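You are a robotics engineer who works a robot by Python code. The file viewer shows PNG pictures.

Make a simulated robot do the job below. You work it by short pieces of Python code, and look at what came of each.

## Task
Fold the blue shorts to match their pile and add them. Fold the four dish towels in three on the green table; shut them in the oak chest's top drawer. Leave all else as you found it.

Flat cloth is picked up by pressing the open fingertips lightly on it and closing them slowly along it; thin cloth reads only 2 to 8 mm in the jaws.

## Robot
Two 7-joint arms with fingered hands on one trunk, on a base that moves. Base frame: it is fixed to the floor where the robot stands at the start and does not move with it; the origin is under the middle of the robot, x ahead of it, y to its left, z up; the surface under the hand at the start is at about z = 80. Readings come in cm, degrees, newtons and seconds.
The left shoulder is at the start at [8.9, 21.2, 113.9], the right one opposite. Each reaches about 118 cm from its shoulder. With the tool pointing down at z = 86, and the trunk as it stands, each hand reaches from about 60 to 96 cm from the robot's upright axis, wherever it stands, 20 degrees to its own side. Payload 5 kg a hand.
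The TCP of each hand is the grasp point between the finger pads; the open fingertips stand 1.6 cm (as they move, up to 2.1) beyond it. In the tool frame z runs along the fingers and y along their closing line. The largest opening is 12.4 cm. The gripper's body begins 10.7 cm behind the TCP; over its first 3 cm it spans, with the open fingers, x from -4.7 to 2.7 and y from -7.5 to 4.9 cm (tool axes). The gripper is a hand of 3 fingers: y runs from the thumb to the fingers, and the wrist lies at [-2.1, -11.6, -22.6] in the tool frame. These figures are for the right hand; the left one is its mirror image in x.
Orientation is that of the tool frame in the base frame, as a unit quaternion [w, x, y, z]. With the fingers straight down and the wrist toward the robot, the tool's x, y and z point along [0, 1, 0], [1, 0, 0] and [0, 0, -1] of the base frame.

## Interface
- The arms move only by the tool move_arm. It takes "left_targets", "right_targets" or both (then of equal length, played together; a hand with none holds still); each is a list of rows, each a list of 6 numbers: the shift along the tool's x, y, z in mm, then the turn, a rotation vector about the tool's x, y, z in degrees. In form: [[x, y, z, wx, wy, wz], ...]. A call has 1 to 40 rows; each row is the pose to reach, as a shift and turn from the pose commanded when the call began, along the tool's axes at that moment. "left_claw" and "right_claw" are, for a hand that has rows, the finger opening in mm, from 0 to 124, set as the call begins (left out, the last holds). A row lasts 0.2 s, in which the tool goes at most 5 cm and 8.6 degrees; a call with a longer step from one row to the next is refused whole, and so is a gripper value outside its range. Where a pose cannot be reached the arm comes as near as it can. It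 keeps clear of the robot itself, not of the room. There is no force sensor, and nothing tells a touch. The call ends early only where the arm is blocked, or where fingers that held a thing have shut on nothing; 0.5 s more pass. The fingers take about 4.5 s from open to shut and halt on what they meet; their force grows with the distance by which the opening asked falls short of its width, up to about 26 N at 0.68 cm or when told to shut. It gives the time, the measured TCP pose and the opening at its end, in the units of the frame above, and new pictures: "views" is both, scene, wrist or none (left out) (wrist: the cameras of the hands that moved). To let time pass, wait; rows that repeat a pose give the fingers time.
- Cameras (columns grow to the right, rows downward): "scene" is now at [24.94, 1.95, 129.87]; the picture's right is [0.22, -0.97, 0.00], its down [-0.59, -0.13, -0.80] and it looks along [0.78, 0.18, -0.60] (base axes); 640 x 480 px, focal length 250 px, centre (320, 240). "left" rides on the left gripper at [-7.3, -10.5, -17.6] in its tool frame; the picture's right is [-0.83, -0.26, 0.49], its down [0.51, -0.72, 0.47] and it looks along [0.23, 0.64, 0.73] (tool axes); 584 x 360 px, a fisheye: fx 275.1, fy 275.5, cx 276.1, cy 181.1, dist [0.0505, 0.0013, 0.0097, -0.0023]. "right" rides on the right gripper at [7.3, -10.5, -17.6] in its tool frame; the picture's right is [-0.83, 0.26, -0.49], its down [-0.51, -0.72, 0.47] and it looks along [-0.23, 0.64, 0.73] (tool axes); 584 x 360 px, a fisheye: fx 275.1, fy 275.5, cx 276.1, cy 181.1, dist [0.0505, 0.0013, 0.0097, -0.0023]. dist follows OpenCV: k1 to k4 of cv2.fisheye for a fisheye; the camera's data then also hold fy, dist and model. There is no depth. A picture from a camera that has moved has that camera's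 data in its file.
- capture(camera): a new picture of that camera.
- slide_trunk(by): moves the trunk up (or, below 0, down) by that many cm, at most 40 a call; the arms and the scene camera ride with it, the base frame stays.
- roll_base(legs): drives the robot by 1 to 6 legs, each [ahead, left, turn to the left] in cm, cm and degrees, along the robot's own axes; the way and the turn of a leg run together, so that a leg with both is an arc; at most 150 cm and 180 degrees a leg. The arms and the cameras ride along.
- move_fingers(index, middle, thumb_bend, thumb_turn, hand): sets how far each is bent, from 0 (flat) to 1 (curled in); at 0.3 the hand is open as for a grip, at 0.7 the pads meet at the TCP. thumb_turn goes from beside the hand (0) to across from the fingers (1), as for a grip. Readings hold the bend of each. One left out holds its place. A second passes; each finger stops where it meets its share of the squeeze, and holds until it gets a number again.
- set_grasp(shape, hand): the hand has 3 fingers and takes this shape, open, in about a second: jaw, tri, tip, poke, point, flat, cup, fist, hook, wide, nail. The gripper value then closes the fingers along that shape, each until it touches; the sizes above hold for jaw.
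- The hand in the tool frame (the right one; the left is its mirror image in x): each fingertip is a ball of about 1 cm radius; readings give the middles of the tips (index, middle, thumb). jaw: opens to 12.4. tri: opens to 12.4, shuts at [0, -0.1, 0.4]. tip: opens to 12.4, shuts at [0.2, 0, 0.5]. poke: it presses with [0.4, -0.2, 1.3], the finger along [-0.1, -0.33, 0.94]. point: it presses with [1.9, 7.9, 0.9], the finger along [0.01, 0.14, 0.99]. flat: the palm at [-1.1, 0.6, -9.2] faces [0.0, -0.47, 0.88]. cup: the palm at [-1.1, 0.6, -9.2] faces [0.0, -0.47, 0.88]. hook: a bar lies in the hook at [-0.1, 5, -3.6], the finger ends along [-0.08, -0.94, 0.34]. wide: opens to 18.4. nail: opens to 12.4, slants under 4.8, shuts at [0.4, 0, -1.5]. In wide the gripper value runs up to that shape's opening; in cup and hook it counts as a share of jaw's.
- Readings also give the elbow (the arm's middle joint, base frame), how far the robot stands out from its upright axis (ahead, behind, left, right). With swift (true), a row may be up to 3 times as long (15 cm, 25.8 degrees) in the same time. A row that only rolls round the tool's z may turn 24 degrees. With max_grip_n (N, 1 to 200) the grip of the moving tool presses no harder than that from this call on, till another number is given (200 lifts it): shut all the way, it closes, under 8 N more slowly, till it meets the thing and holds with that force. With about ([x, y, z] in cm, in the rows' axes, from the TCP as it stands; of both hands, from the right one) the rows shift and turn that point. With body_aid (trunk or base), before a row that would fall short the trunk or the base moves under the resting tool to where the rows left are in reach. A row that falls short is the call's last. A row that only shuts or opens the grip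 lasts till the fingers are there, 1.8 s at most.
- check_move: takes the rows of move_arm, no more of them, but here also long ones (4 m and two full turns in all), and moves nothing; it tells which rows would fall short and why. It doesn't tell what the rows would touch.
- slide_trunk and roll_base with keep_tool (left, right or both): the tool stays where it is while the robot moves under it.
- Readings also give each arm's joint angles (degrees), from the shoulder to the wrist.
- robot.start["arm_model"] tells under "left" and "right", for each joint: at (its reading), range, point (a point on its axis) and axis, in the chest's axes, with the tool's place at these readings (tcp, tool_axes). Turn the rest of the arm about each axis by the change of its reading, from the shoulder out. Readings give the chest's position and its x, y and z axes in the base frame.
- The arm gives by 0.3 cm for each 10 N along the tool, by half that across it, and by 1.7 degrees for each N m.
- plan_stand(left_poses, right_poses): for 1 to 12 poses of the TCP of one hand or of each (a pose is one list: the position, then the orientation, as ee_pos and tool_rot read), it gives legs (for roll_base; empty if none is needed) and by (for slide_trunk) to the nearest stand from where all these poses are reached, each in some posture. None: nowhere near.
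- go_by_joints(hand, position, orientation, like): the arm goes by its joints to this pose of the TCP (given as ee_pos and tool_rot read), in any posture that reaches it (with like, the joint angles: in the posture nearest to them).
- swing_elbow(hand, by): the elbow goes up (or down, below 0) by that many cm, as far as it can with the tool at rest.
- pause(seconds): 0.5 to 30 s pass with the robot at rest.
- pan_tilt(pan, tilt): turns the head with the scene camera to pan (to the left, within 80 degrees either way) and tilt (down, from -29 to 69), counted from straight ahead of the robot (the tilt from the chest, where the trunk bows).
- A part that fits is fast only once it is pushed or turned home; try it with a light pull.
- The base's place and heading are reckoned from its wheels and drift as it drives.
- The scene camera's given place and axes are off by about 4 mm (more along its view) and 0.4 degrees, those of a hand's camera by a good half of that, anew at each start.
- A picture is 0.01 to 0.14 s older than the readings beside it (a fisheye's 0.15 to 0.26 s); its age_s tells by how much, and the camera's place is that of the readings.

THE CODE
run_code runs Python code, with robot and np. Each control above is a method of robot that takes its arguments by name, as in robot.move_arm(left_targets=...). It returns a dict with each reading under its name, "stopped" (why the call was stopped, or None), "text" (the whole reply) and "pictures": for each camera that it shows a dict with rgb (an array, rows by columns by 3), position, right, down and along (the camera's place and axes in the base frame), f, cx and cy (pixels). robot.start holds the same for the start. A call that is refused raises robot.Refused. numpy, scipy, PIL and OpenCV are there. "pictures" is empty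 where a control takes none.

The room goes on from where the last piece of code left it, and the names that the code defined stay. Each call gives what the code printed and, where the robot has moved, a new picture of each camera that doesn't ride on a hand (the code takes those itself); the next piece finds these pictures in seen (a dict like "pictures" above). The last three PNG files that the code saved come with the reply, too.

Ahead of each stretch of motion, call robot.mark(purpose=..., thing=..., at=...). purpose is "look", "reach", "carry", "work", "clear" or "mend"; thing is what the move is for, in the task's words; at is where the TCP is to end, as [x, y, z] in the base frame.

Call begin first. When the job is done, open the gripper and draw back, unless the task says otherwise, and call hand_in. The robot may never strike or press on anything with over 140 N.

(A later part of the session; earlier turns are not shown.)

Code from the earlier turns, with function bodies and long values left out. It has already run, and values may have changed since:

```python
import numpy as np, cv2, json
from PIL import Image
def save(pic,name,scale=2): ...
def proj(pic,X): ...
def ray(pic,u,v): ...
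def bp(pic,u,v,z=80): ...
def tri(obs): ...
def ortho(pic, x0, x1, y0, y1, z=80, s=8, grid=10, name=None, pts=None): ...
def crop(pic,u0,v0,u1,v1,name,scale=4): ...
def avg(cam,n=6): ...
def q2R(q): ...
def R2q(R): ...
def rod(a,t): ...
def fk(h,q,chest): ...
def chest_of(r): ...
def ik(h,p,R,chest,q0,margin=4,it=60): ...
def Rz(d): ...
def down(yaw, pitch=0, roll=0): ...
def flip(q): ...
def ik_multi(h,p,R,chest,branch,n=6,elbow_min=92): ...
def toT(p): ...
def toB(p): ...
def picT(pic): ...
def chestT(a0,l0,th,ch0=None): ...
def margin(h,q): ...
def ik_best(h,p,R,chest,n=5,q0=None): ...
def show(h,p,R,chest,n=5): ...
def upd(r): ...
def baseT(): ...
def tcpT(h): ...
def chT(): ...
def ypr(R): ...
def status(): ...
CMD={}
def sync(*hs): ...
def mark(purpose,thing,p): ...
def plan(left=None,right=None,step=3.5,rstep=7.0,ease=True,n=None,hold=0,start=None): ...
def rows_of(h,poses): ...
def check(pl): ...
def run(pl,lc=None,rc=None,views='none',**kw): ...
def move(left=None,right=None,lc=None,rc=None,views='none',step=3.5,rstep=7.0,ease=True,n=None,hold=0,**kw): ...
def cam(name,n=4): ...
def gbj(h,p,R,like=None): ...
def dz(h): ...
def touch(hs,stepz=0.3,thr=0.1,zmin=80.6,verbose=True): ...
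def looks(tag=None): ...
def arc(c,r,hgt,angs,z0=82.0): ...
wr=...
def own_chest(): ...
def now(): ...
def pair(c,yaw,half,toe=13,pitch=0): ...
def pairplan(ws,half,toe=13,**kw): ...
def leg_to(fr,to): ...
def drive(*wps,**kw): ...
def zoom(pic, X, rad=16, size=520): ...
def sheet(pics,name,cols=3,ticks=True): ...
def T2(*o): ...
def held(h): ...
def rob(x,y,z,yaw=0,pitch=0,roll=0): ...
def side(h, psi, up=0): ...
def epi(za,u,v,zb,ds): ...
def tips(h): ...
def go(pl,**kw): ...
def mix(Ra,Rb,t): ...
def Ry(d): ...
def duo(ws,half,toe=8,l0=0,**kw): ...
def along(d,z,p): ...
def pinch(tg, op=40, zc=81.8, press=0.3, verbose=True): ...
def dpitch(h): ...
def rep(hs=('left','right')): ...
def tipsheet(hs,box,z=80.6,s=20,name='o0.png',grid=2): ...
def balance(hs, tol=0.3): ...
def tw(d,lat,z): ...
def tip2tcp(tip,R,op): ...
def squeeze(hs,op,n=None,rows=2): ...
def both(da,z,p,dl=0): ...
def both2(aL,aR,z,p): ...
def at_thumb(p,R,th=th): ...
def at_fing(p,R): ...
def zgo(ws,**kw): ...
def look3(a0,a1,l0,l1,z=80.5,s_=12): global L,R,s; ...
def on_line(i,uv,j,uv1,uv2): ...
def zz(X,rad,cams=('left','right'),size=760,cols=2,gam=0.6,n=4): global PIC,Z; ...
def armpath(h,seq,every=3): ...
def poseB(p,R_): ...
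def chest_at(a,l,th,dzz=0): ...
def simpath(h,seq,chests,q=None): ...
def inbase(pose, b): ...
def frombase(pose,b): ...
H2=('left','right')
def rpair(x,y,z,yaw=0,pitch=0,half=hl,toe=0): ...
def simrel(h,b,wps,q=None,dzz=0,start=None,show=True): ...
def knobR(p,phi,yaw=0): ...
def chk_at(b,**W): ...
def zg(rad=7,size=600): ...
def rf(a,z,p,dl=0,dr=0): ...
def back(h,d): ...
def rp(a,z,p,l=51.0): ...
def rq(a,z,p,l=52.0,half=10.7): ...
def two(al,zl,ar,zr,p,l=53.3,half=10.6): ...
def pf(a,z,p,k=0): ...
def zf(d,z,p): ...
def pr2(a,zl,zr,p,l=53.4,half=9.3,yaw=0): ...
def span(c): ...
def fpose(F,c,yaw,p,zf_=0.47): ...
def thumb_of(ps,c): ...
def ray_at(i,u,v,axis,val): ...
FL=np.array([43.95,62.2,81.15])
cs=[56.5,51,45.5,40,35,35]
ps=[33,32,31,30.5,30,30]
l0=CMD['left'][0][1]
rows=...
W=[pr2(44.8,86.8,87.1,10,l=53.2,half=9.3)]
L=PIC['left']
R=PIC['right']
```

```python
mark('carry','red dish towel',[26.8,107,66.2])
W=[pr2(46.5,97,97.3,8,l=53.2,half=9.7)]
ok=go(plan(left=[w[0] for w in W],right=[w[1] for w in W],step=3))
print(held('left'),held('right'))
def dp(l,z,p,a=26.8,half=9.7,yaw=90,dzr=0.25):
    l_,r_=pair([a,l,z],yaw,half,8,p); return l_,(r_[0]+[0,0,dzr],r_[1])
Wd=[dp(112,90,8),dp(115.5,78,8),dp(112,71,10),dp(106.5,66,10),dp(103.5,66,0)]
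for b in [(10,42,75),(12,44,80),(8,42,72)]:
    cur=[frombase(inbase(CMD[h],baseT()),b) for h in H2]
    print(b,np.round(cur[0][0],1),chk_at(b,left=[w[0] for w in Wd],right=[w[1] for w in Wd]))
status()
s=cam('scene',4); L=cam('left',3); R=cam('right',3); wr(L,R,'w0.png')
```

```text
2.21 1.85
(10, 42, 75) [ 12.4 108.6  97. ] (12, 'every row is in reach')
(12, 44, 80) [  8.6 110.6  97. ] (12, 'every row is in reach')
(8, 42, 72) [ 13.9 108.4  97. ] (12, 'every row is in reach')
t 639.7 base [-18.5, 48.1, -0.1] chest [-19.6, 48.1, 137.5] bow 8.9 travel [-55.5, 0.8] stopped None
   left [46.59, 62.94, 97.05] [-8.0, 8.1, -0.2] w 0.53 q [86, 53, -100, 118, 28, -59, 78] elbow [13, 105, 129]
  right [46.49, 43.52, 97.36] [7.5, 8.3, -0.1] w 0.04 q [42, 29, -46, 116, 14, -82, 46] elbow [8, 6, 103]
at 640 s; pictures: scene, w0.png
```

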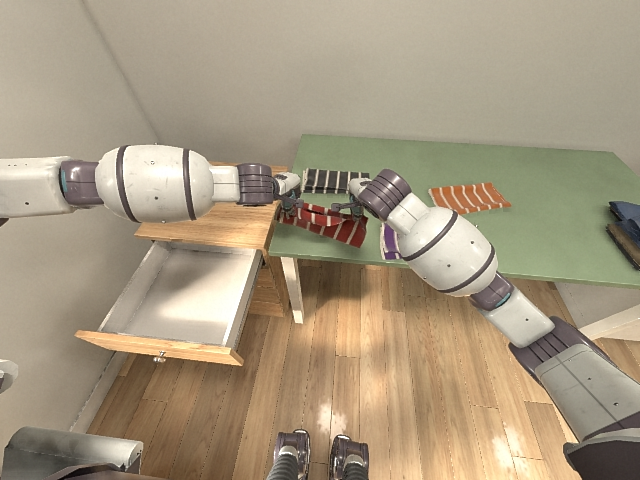

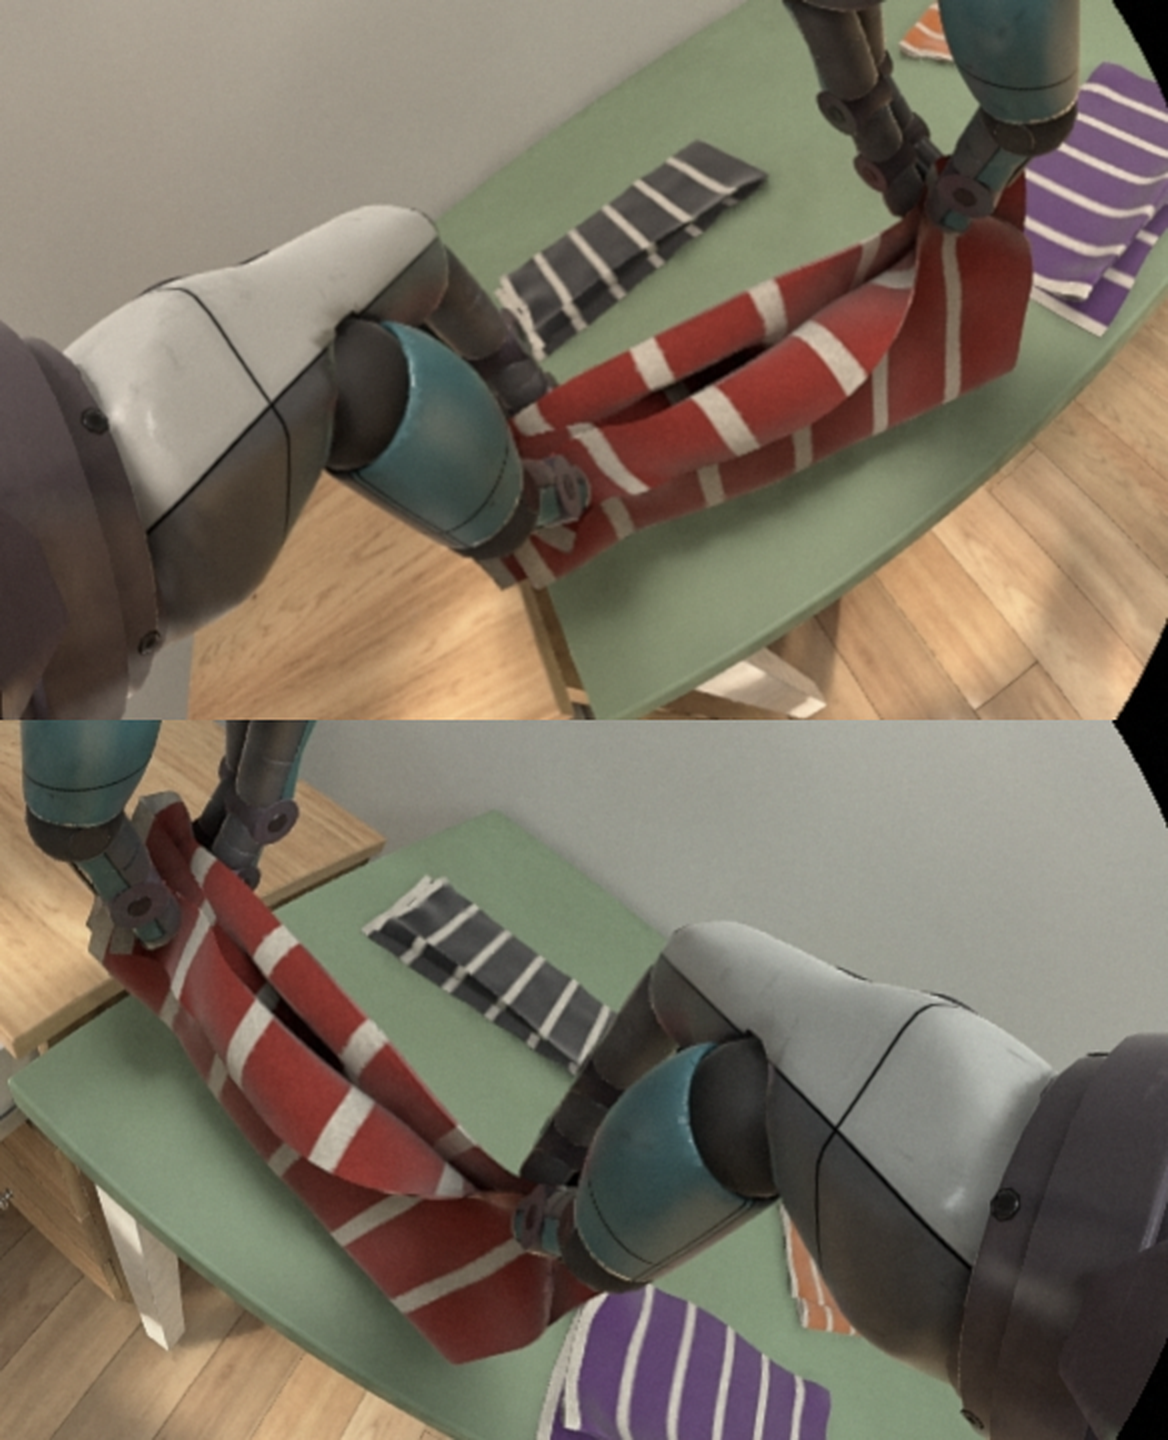

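```python
print(leg_to(baseT(),(10,42,75)))
r=drive((10,42,75)); status(); print(held('left'),held('right'))
s=cam('scene',4); L=cam('left',3); R=cam('right',3); wr(L,R,'w0.png')
```

```text
[20.349356713349845, -23.882479821288694, 75.1]
t 643.9 base [9.1, 42.0, 74.8] chest [9.1, 41.3, 137.5] bow 8.9 travel [-55.5, 0.9] stopped None
   left [12.02, 109.02, 97.08] [66.9, 8.1, -0.3] w 0.53 q [86, 53, -100, 118, 28, -59, 78] elbow [-38, 88, 129]
  right [30.74, 103.91, 97.34] [82.4, 8.2, -0.1] w 0.03 q [42, 29, -46, 116, 14, -82, 46] elbow [57, 57, 103]
2.25 1.85
at 644 s; pictures: scene, w0.png
```

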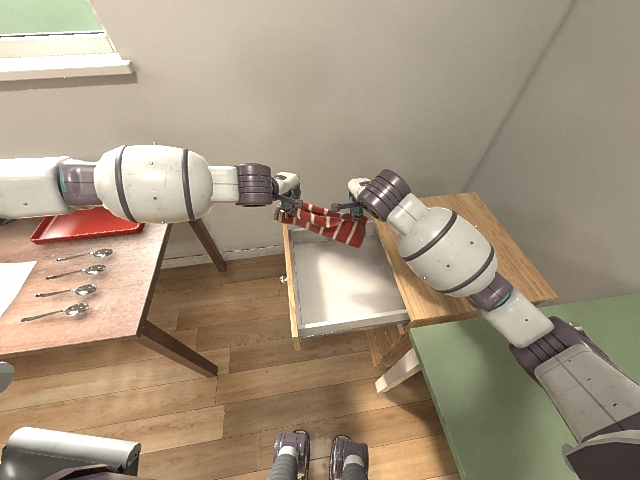

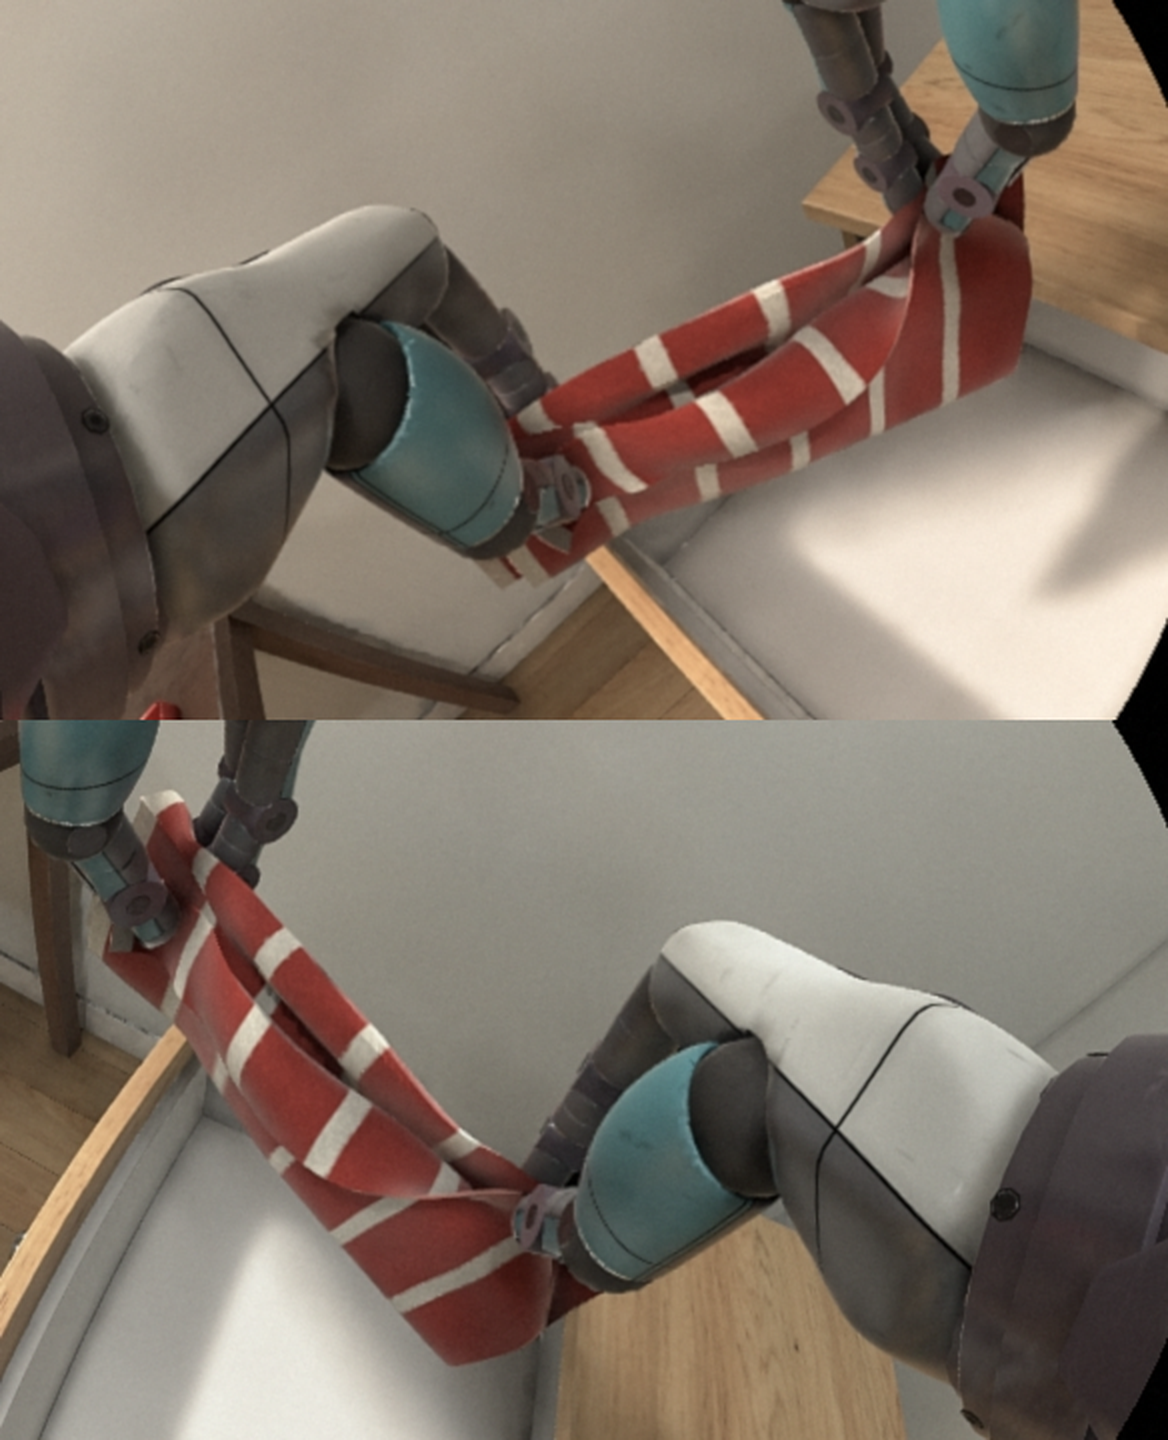

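```python
Image.fromarray(np.vstack([np.hstack([ortho(q,0,60,70,130,z=z,s=10,grid=5) for q in (L,R,s)]) for z in (64.6,78)])).save('o1.png')
a_,b_=tcpT('left')[0],tcpT('right')[0]
zz([a_+[-1,0,-7],b_+[2,0,-9],a_+[-1,0,-7],b_+[2,0,-9],a_+[-1,0,-7],b_+[2,0,-9]],9,cams=('left','left','right','right','scene','scene'),size=550,cols=2)
```

```text
at 644 s; pictures: o1.png, z.png
```

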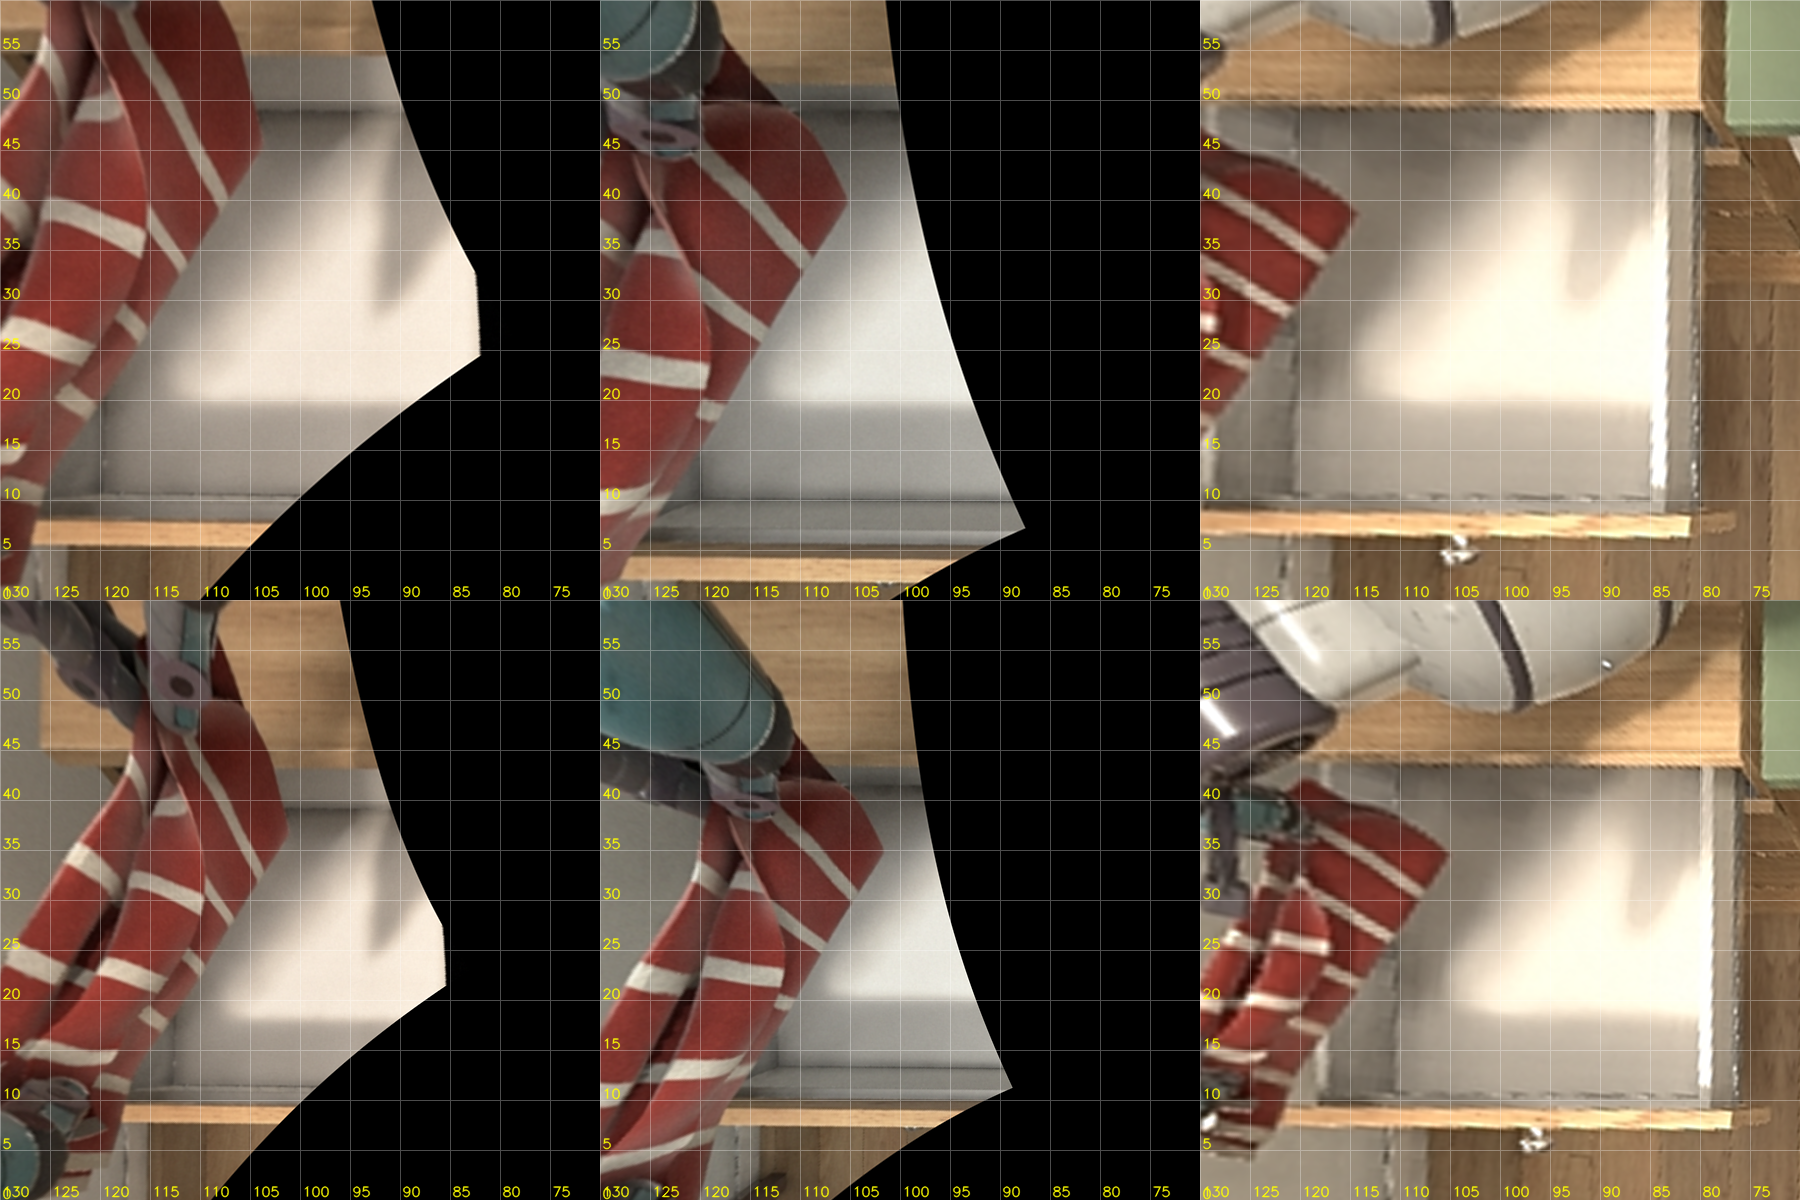

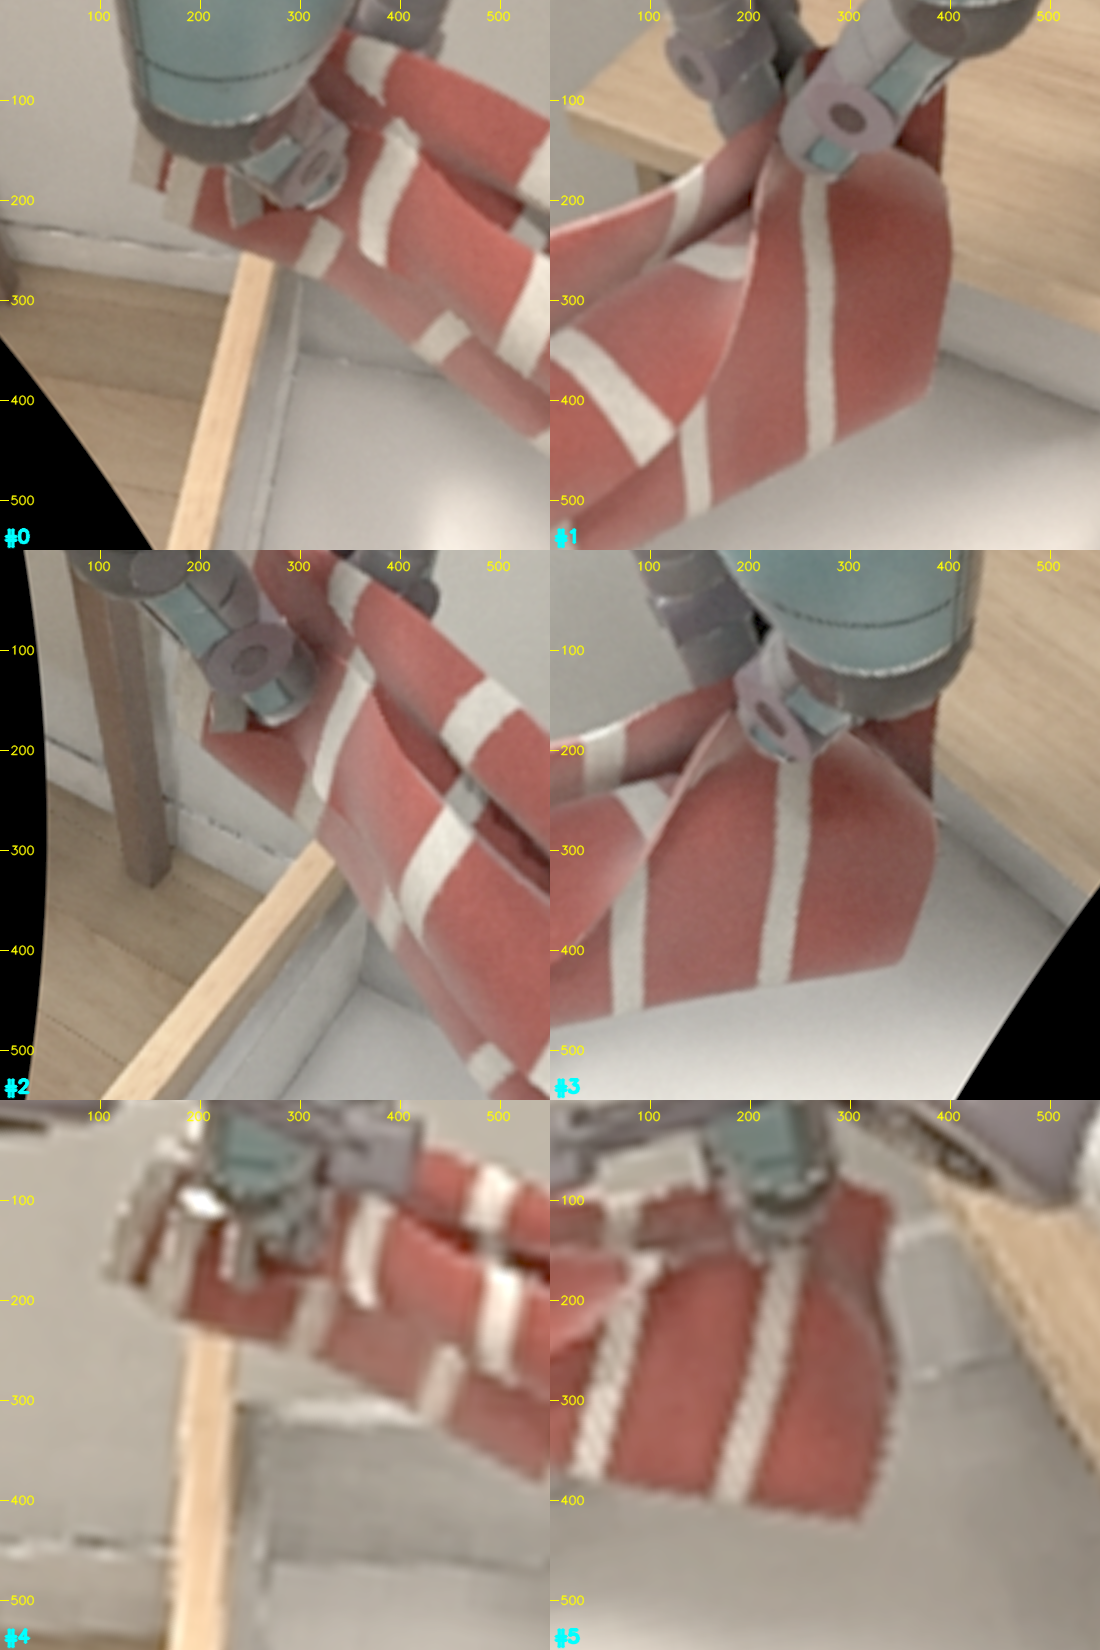

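```python
c1=T2((1,378,398),(3,350,412),(5,312,422)); c2=T2((0,165,222),(4,148,212)); c3=T2((0,133,180),(4,106,180)); c4=T2((0,308,272),(2,305,280),(4,303,255))
c5=T2((1,272,450),(3,225,436),(5,183,403)); c6=T2((3,387,50+100),(5,340,100))
mid=(tcpT('left')[0]+tcpT('right')[0])/2
for c in (c1,c2,c3,c4,c5): print(np.round(Rz(-74.7)@(c-mid),1))
```

```text
[32.2 99.7 85.2] [[0.7, -9.4], [-2.9, -0.9], [-3.3, 9.2]]
[  7.2 109.6  91.9] [[-6.7, -11.9], [7.7, 10.8]]
[  5.6 111.6  91.3] [[-3.9, -11.1], [5.0, 10.8]]
[ 12.1 109.2  90.6] [[-0.8, -3.9], [-0.6, -4.4], [3.6, 7.4]]
[ 28.5 101.8  85.7] [[2.0, -7.0], [-2.6, -2.8], [-3.6, 7.8]]
[ 33.  100.5  98.6] [[4.4, -39.7], [-10.3, 28.0]]
[ -3.6 -12.2 -12. ]
[-0.7 14.6 -5.3]
[ 0.7 16.6 -5.9]
[ 0.1  9.7 -6.7]
[ -2.6  -8.1 -11.5]
at 644 s; pictures: none, as the robot has not moved
```

```python
for (ul,vl),(ur,vr) in [((636,492),(174,1000)),((745,455),(236,1072)),((855,397),(318,1172)),((712,398),(268,1008)),((655,385),(262,965)),((770,330),(350,1065))]:
    X,e=tri([(L,ul/2,vl/2),(R,ur/2,(vr-720)/2)]); print(np.round(Rz(-74.7)@(X-mid),1),e)
```

```text
[-1.8  7.3 -2.1] [[0.7, 1.0], [0.7, -1.0]]
[-2.8  3.1 -2.2] [[-1.6, -2.4], [-1.8, 2.1]]
[-3.3 -1.7 -3.2] [[-0.5, -0.6], [-0.4, 0.6]]
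[-1.9  3.   0.7] [[-2.4, -3.8], [-2.9, 3.3]]
[-0.6  4.3  1.3] [[-0.7, -1.0], [-0.7, 0.9]]
[-0.5 -0.4 -0.3] [[-0.5, -0.6], [-0.4, 0.6]]
at 644 s; pictures: none, as the robot has not moved
```

```python
AL,AR=17.1,35.9
def Lp(l,z,p,a=None,yaw=82): return (np.array([a or AL,l,z]),down(yaw,p))
def Rp(l,z,p,a=None,yaw=96): return (np.array([a or AR,l,z]),down(yaw,p))
WL=[Lp(113.5,87,15),Lp(115.3,74.5,18)]; WR=[Rp(114.5,90.5,18,yaw=97),Rp(118,78.5,22,yaw=97)]
mark('carry','red dish towel',[26.5,107.6,66.2])
pl=plan(left=WL,right=WR,step=3)
ok=go(pl); print(ok,held('left'),held('right')); status()
s=cam('scene',4); L=cam('left',3); R=cam('right',3); wr(L,R,'w0.png')
Image.fromarray(np.hstack([ortho(q,0,60,85,130,z=64.6,s=13,grid=5) for q in (L,R,s)])).save('o1.png')
```

```text
True 2.25 1.85
t 646.8 base [9.1, 42.0, 74.8] chest [9.1, 41.3, 137.5] bow 8.8 travel [-55.5, 0.9] stopped None
   left [17.02, 115.28, 74.45] [82.0, 17.9, 0.2] w 0.53 q [67, 34, -102, 90, -3, -62, 105] elbow [-25, 89, 115]
  right [35.87, 118.1, 78.55] [97.1, 22.2, -0.1] w 0.03 q [40, 25, -48, 80, 15, -30, 28] elbow [54, 57, 101]
at 647 s; pictures: scene, w0.png, o1.png
```

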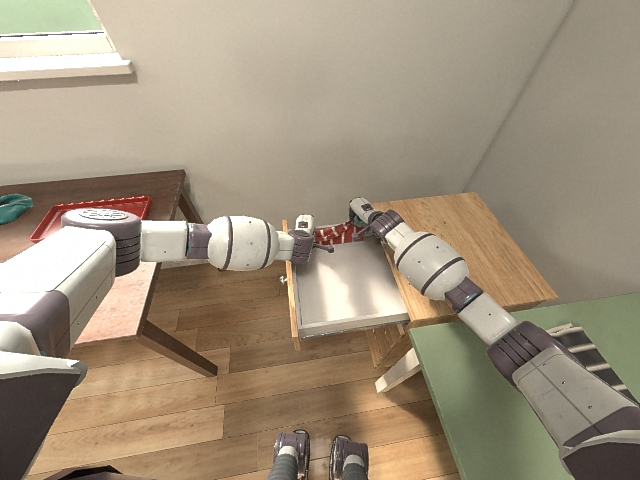

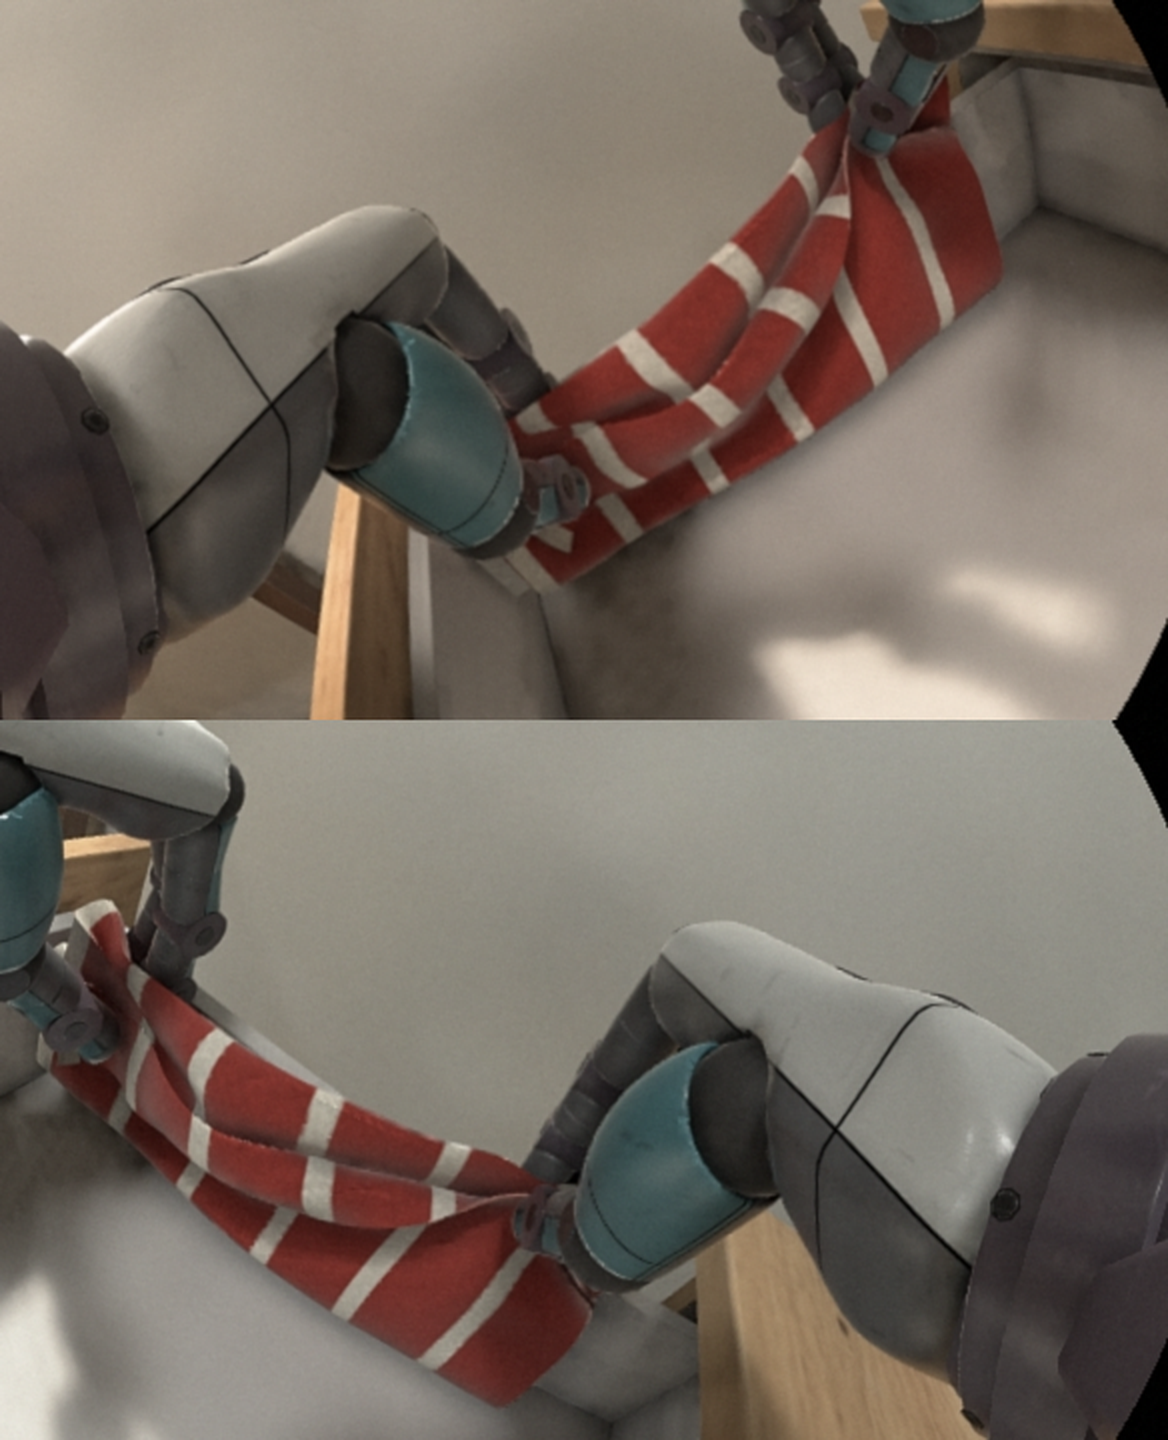

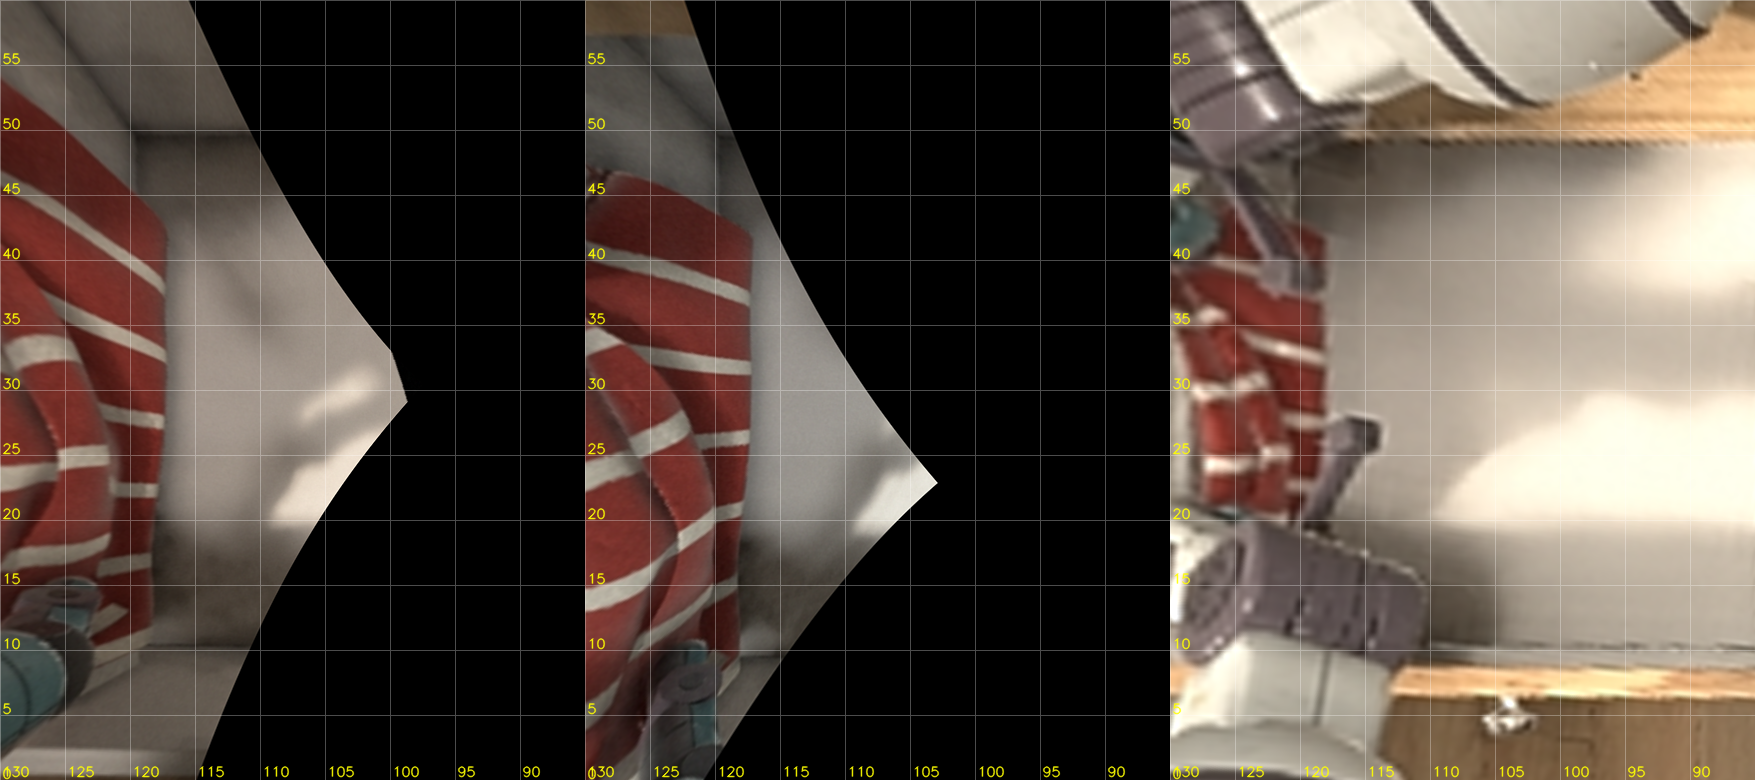

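```python
AL,AR=17.7,36.5
WL=[Lp(115.2,71.2,17),Lp(113.3,69.8,14),Lp(111.4,68.7,11),Lp(110.1,67.8,8),Lp(110.1,66.3,6)]
WR=[Rp(117.3,75.6,22),Rp(113.7,73.8,19),Rp(109.7,70.8,14),Rp(106.3,68.2,10),Rp(105.5,66.55,7)]
pl=plan(left=WL,right=WR,step=2.0)
ok=go(pl); print(ok,held('left'),held('right')); rep(); print(np.round(tips('left'),2)); print(np.round(tips('right'),2))
s=cam('scene',4); L=cam('left',3); R=cam('right',3); wr(L,R,'w0.png')
Image.fromarray(np.hstack([ortho(q,5,50,90,125,z=65.3,s=16,grid=5) for q in (L,R,s)])).save('o1.png')
```

```text
dev left [ 0.12 -0.    0.64]
  dev right [-0.13  0.17  0.82]
True 2.2 1.85
    left z 66.94 dz 0.64 dpitch 0.20 w 0.46 tips y,z [(1.05, 0.37), (1.07, 0.44), (-1.14, 0.33)]
    right z 67.37 dz 0.82 dpitch 0.83 w 0.02 tips y,z [(0.84, 0.45), (0.61, 0.35), (-1.12, 0.16)]
[[ 18.77 111.06  66.69]
 [ 16.51 111.41  66.62]
 [ 17.86 108.99  66.49]]
[[ 35.82 106.51  67.04]
 [ 37.86 106.49  67.11]
 [ 36.6  104.6   67.06]]
at 650 s; pictures: scene, w0.png, o1.png
```

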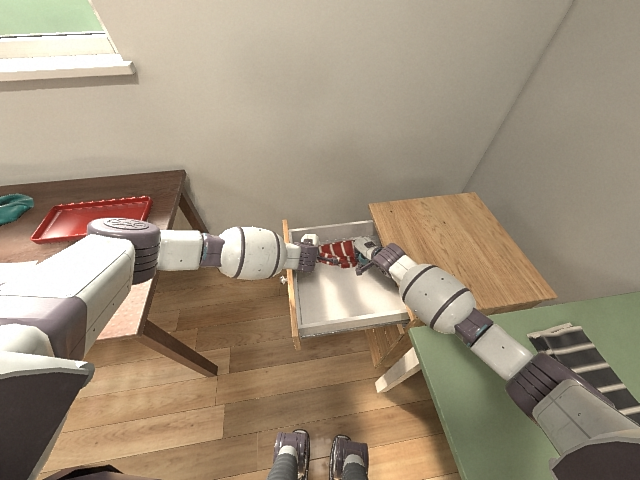

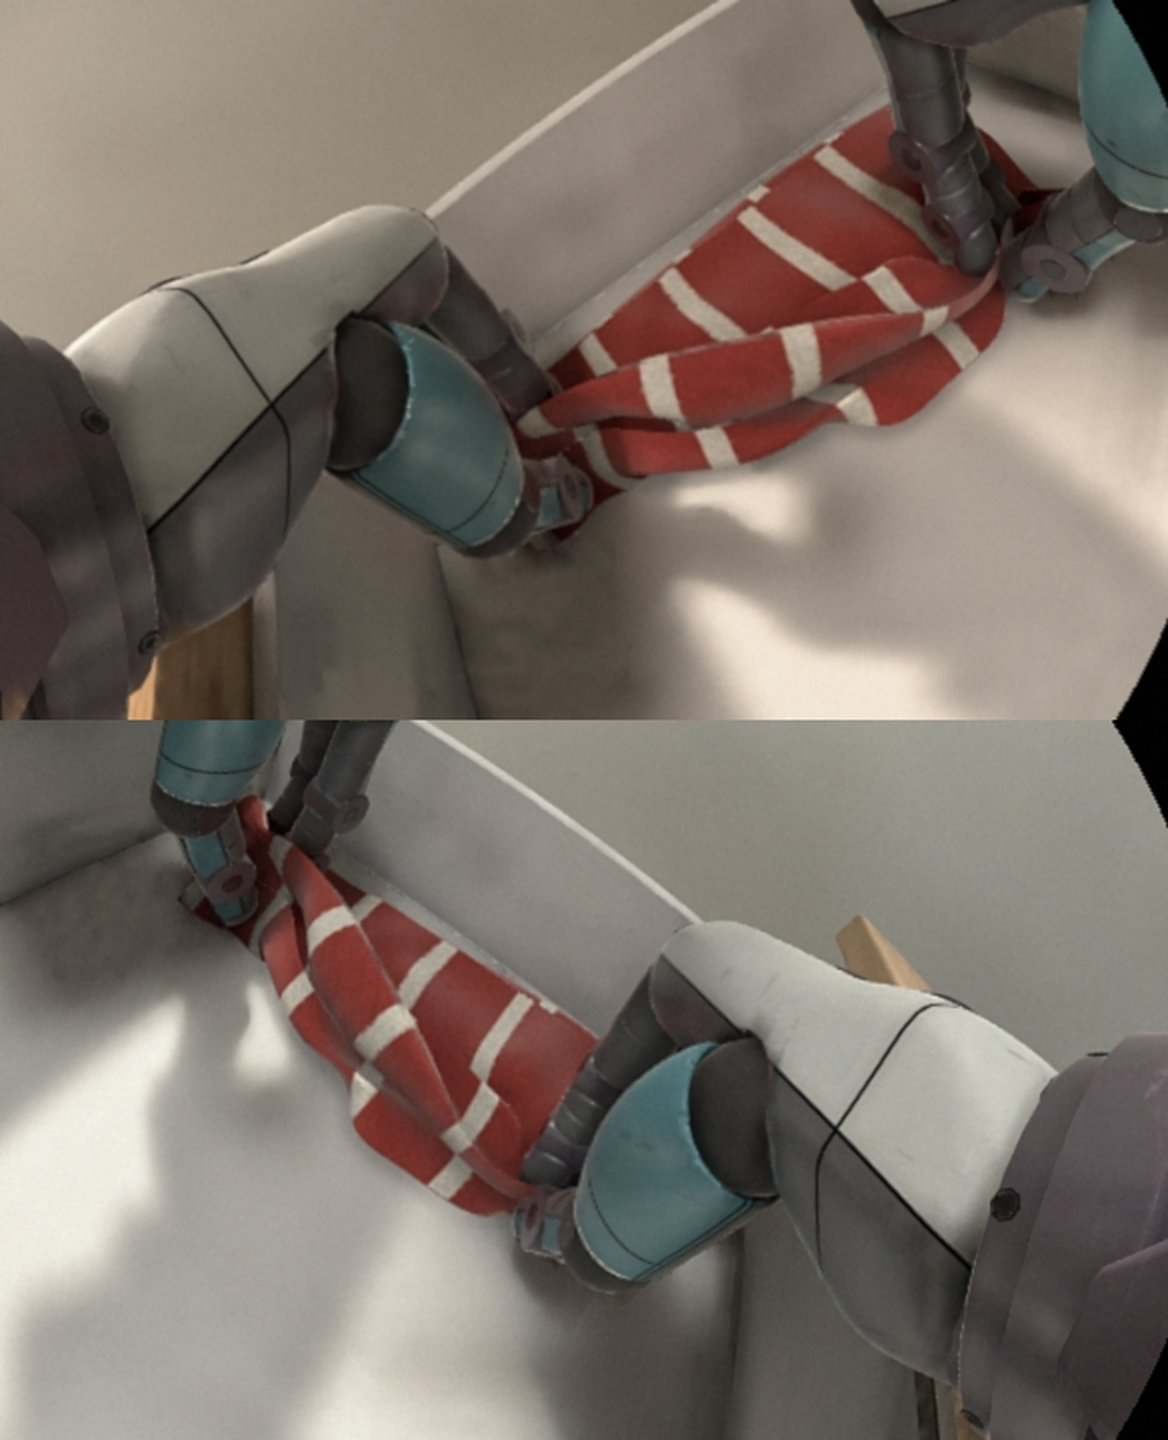

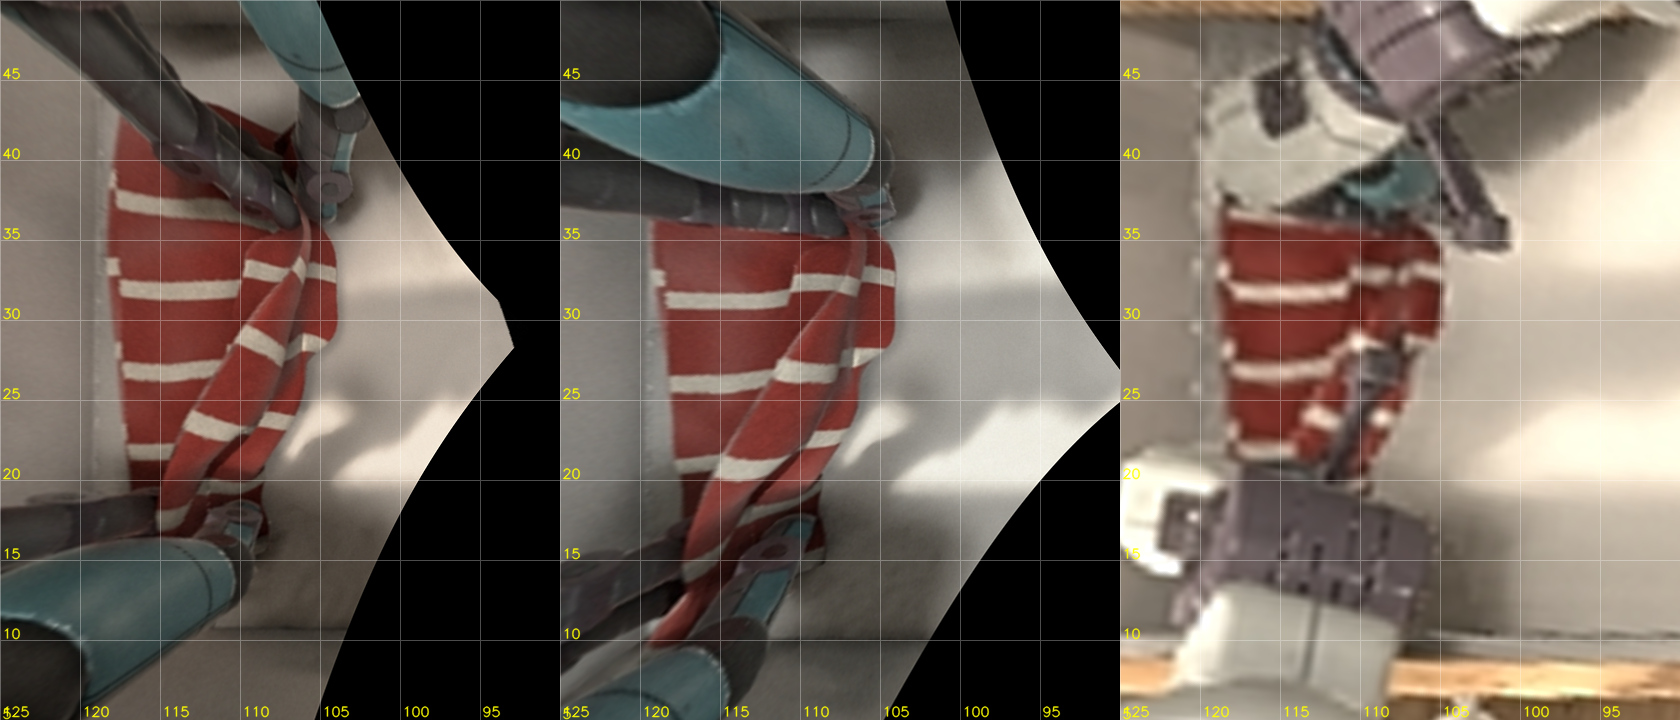

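```python
FL=np.array([17.85,111.2,66.3])
cs=[10,16,21,26,32,37,43,48,54,57,57]
rowsL=[fpose(FL,c,82,p) for c,p in zip(cs,[7,7,6,5,4,3.5,3,2.5,2.2,2,2])]
n=len(rowsL)
rowsR=[Rp(105.5-1.5*min(1,max(0,(i-0.5)/5)),67.3,7+3*min(1,i/5)) for i in range(n)]
print([np.round(thumb_of(r_,c)[[1,2]],2) for r_,c in zip(rowsL,cs)])
mark('work','red dish towel',rowsL[-1][0])
ok=go({'left':rowsL,'right':rowsR},lc=57); rep(); print(np.round(tips('left'),2)); print(np.round(tips('right'),2))
s=cam('scene',4); L=cam('left',3); R=cam('right',3); wr(L,R,'w0.png')
Image.fromarray(np.hstack([ortho(q,5,50,90,125,z=65.8,s=16,grid=5) for q in (L,R,s)])).save('o1.png')
```

```text
[array([108.98,  66.1 ]), array([108.83,  66.08]), array([108.17,  66.05]), array([107.51,  66.04]), array([106.71,  66.05]), array([106.05,  66.05]), array([105.25,  66.06]), array([104.59,  66.08]), array([103.83,  66.08]), array([103.54,  66.1 ]), array([103.54,  66.1 ])]
  dev left [-0.05  0.15  0.21]
    left z 66.84 dz 0.21 dpitch 0.29 w 3.29 tips y,z [(2.06, 0.39), (2.39, 0.33), (-2.41, 0.22)]
    right z 67.49 dz 0.19 dpitch 0.22 w 0.02 tips y,z [(0.84, 0.45), (0.61, 0.35), (-1.12, 0.16)]
[[ 18.41 109.44  66.53]
 [ 16.14 110.09  66.6 ]
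 [ 17.04 105.11  66.52]]
[[ 35.97 104.92  67.19]
 [ 38.02 104.9   67.26]
 [ 36.75 103.01  67.13]]
at 653 s; pictures: scene, w0.png, o1.png
```

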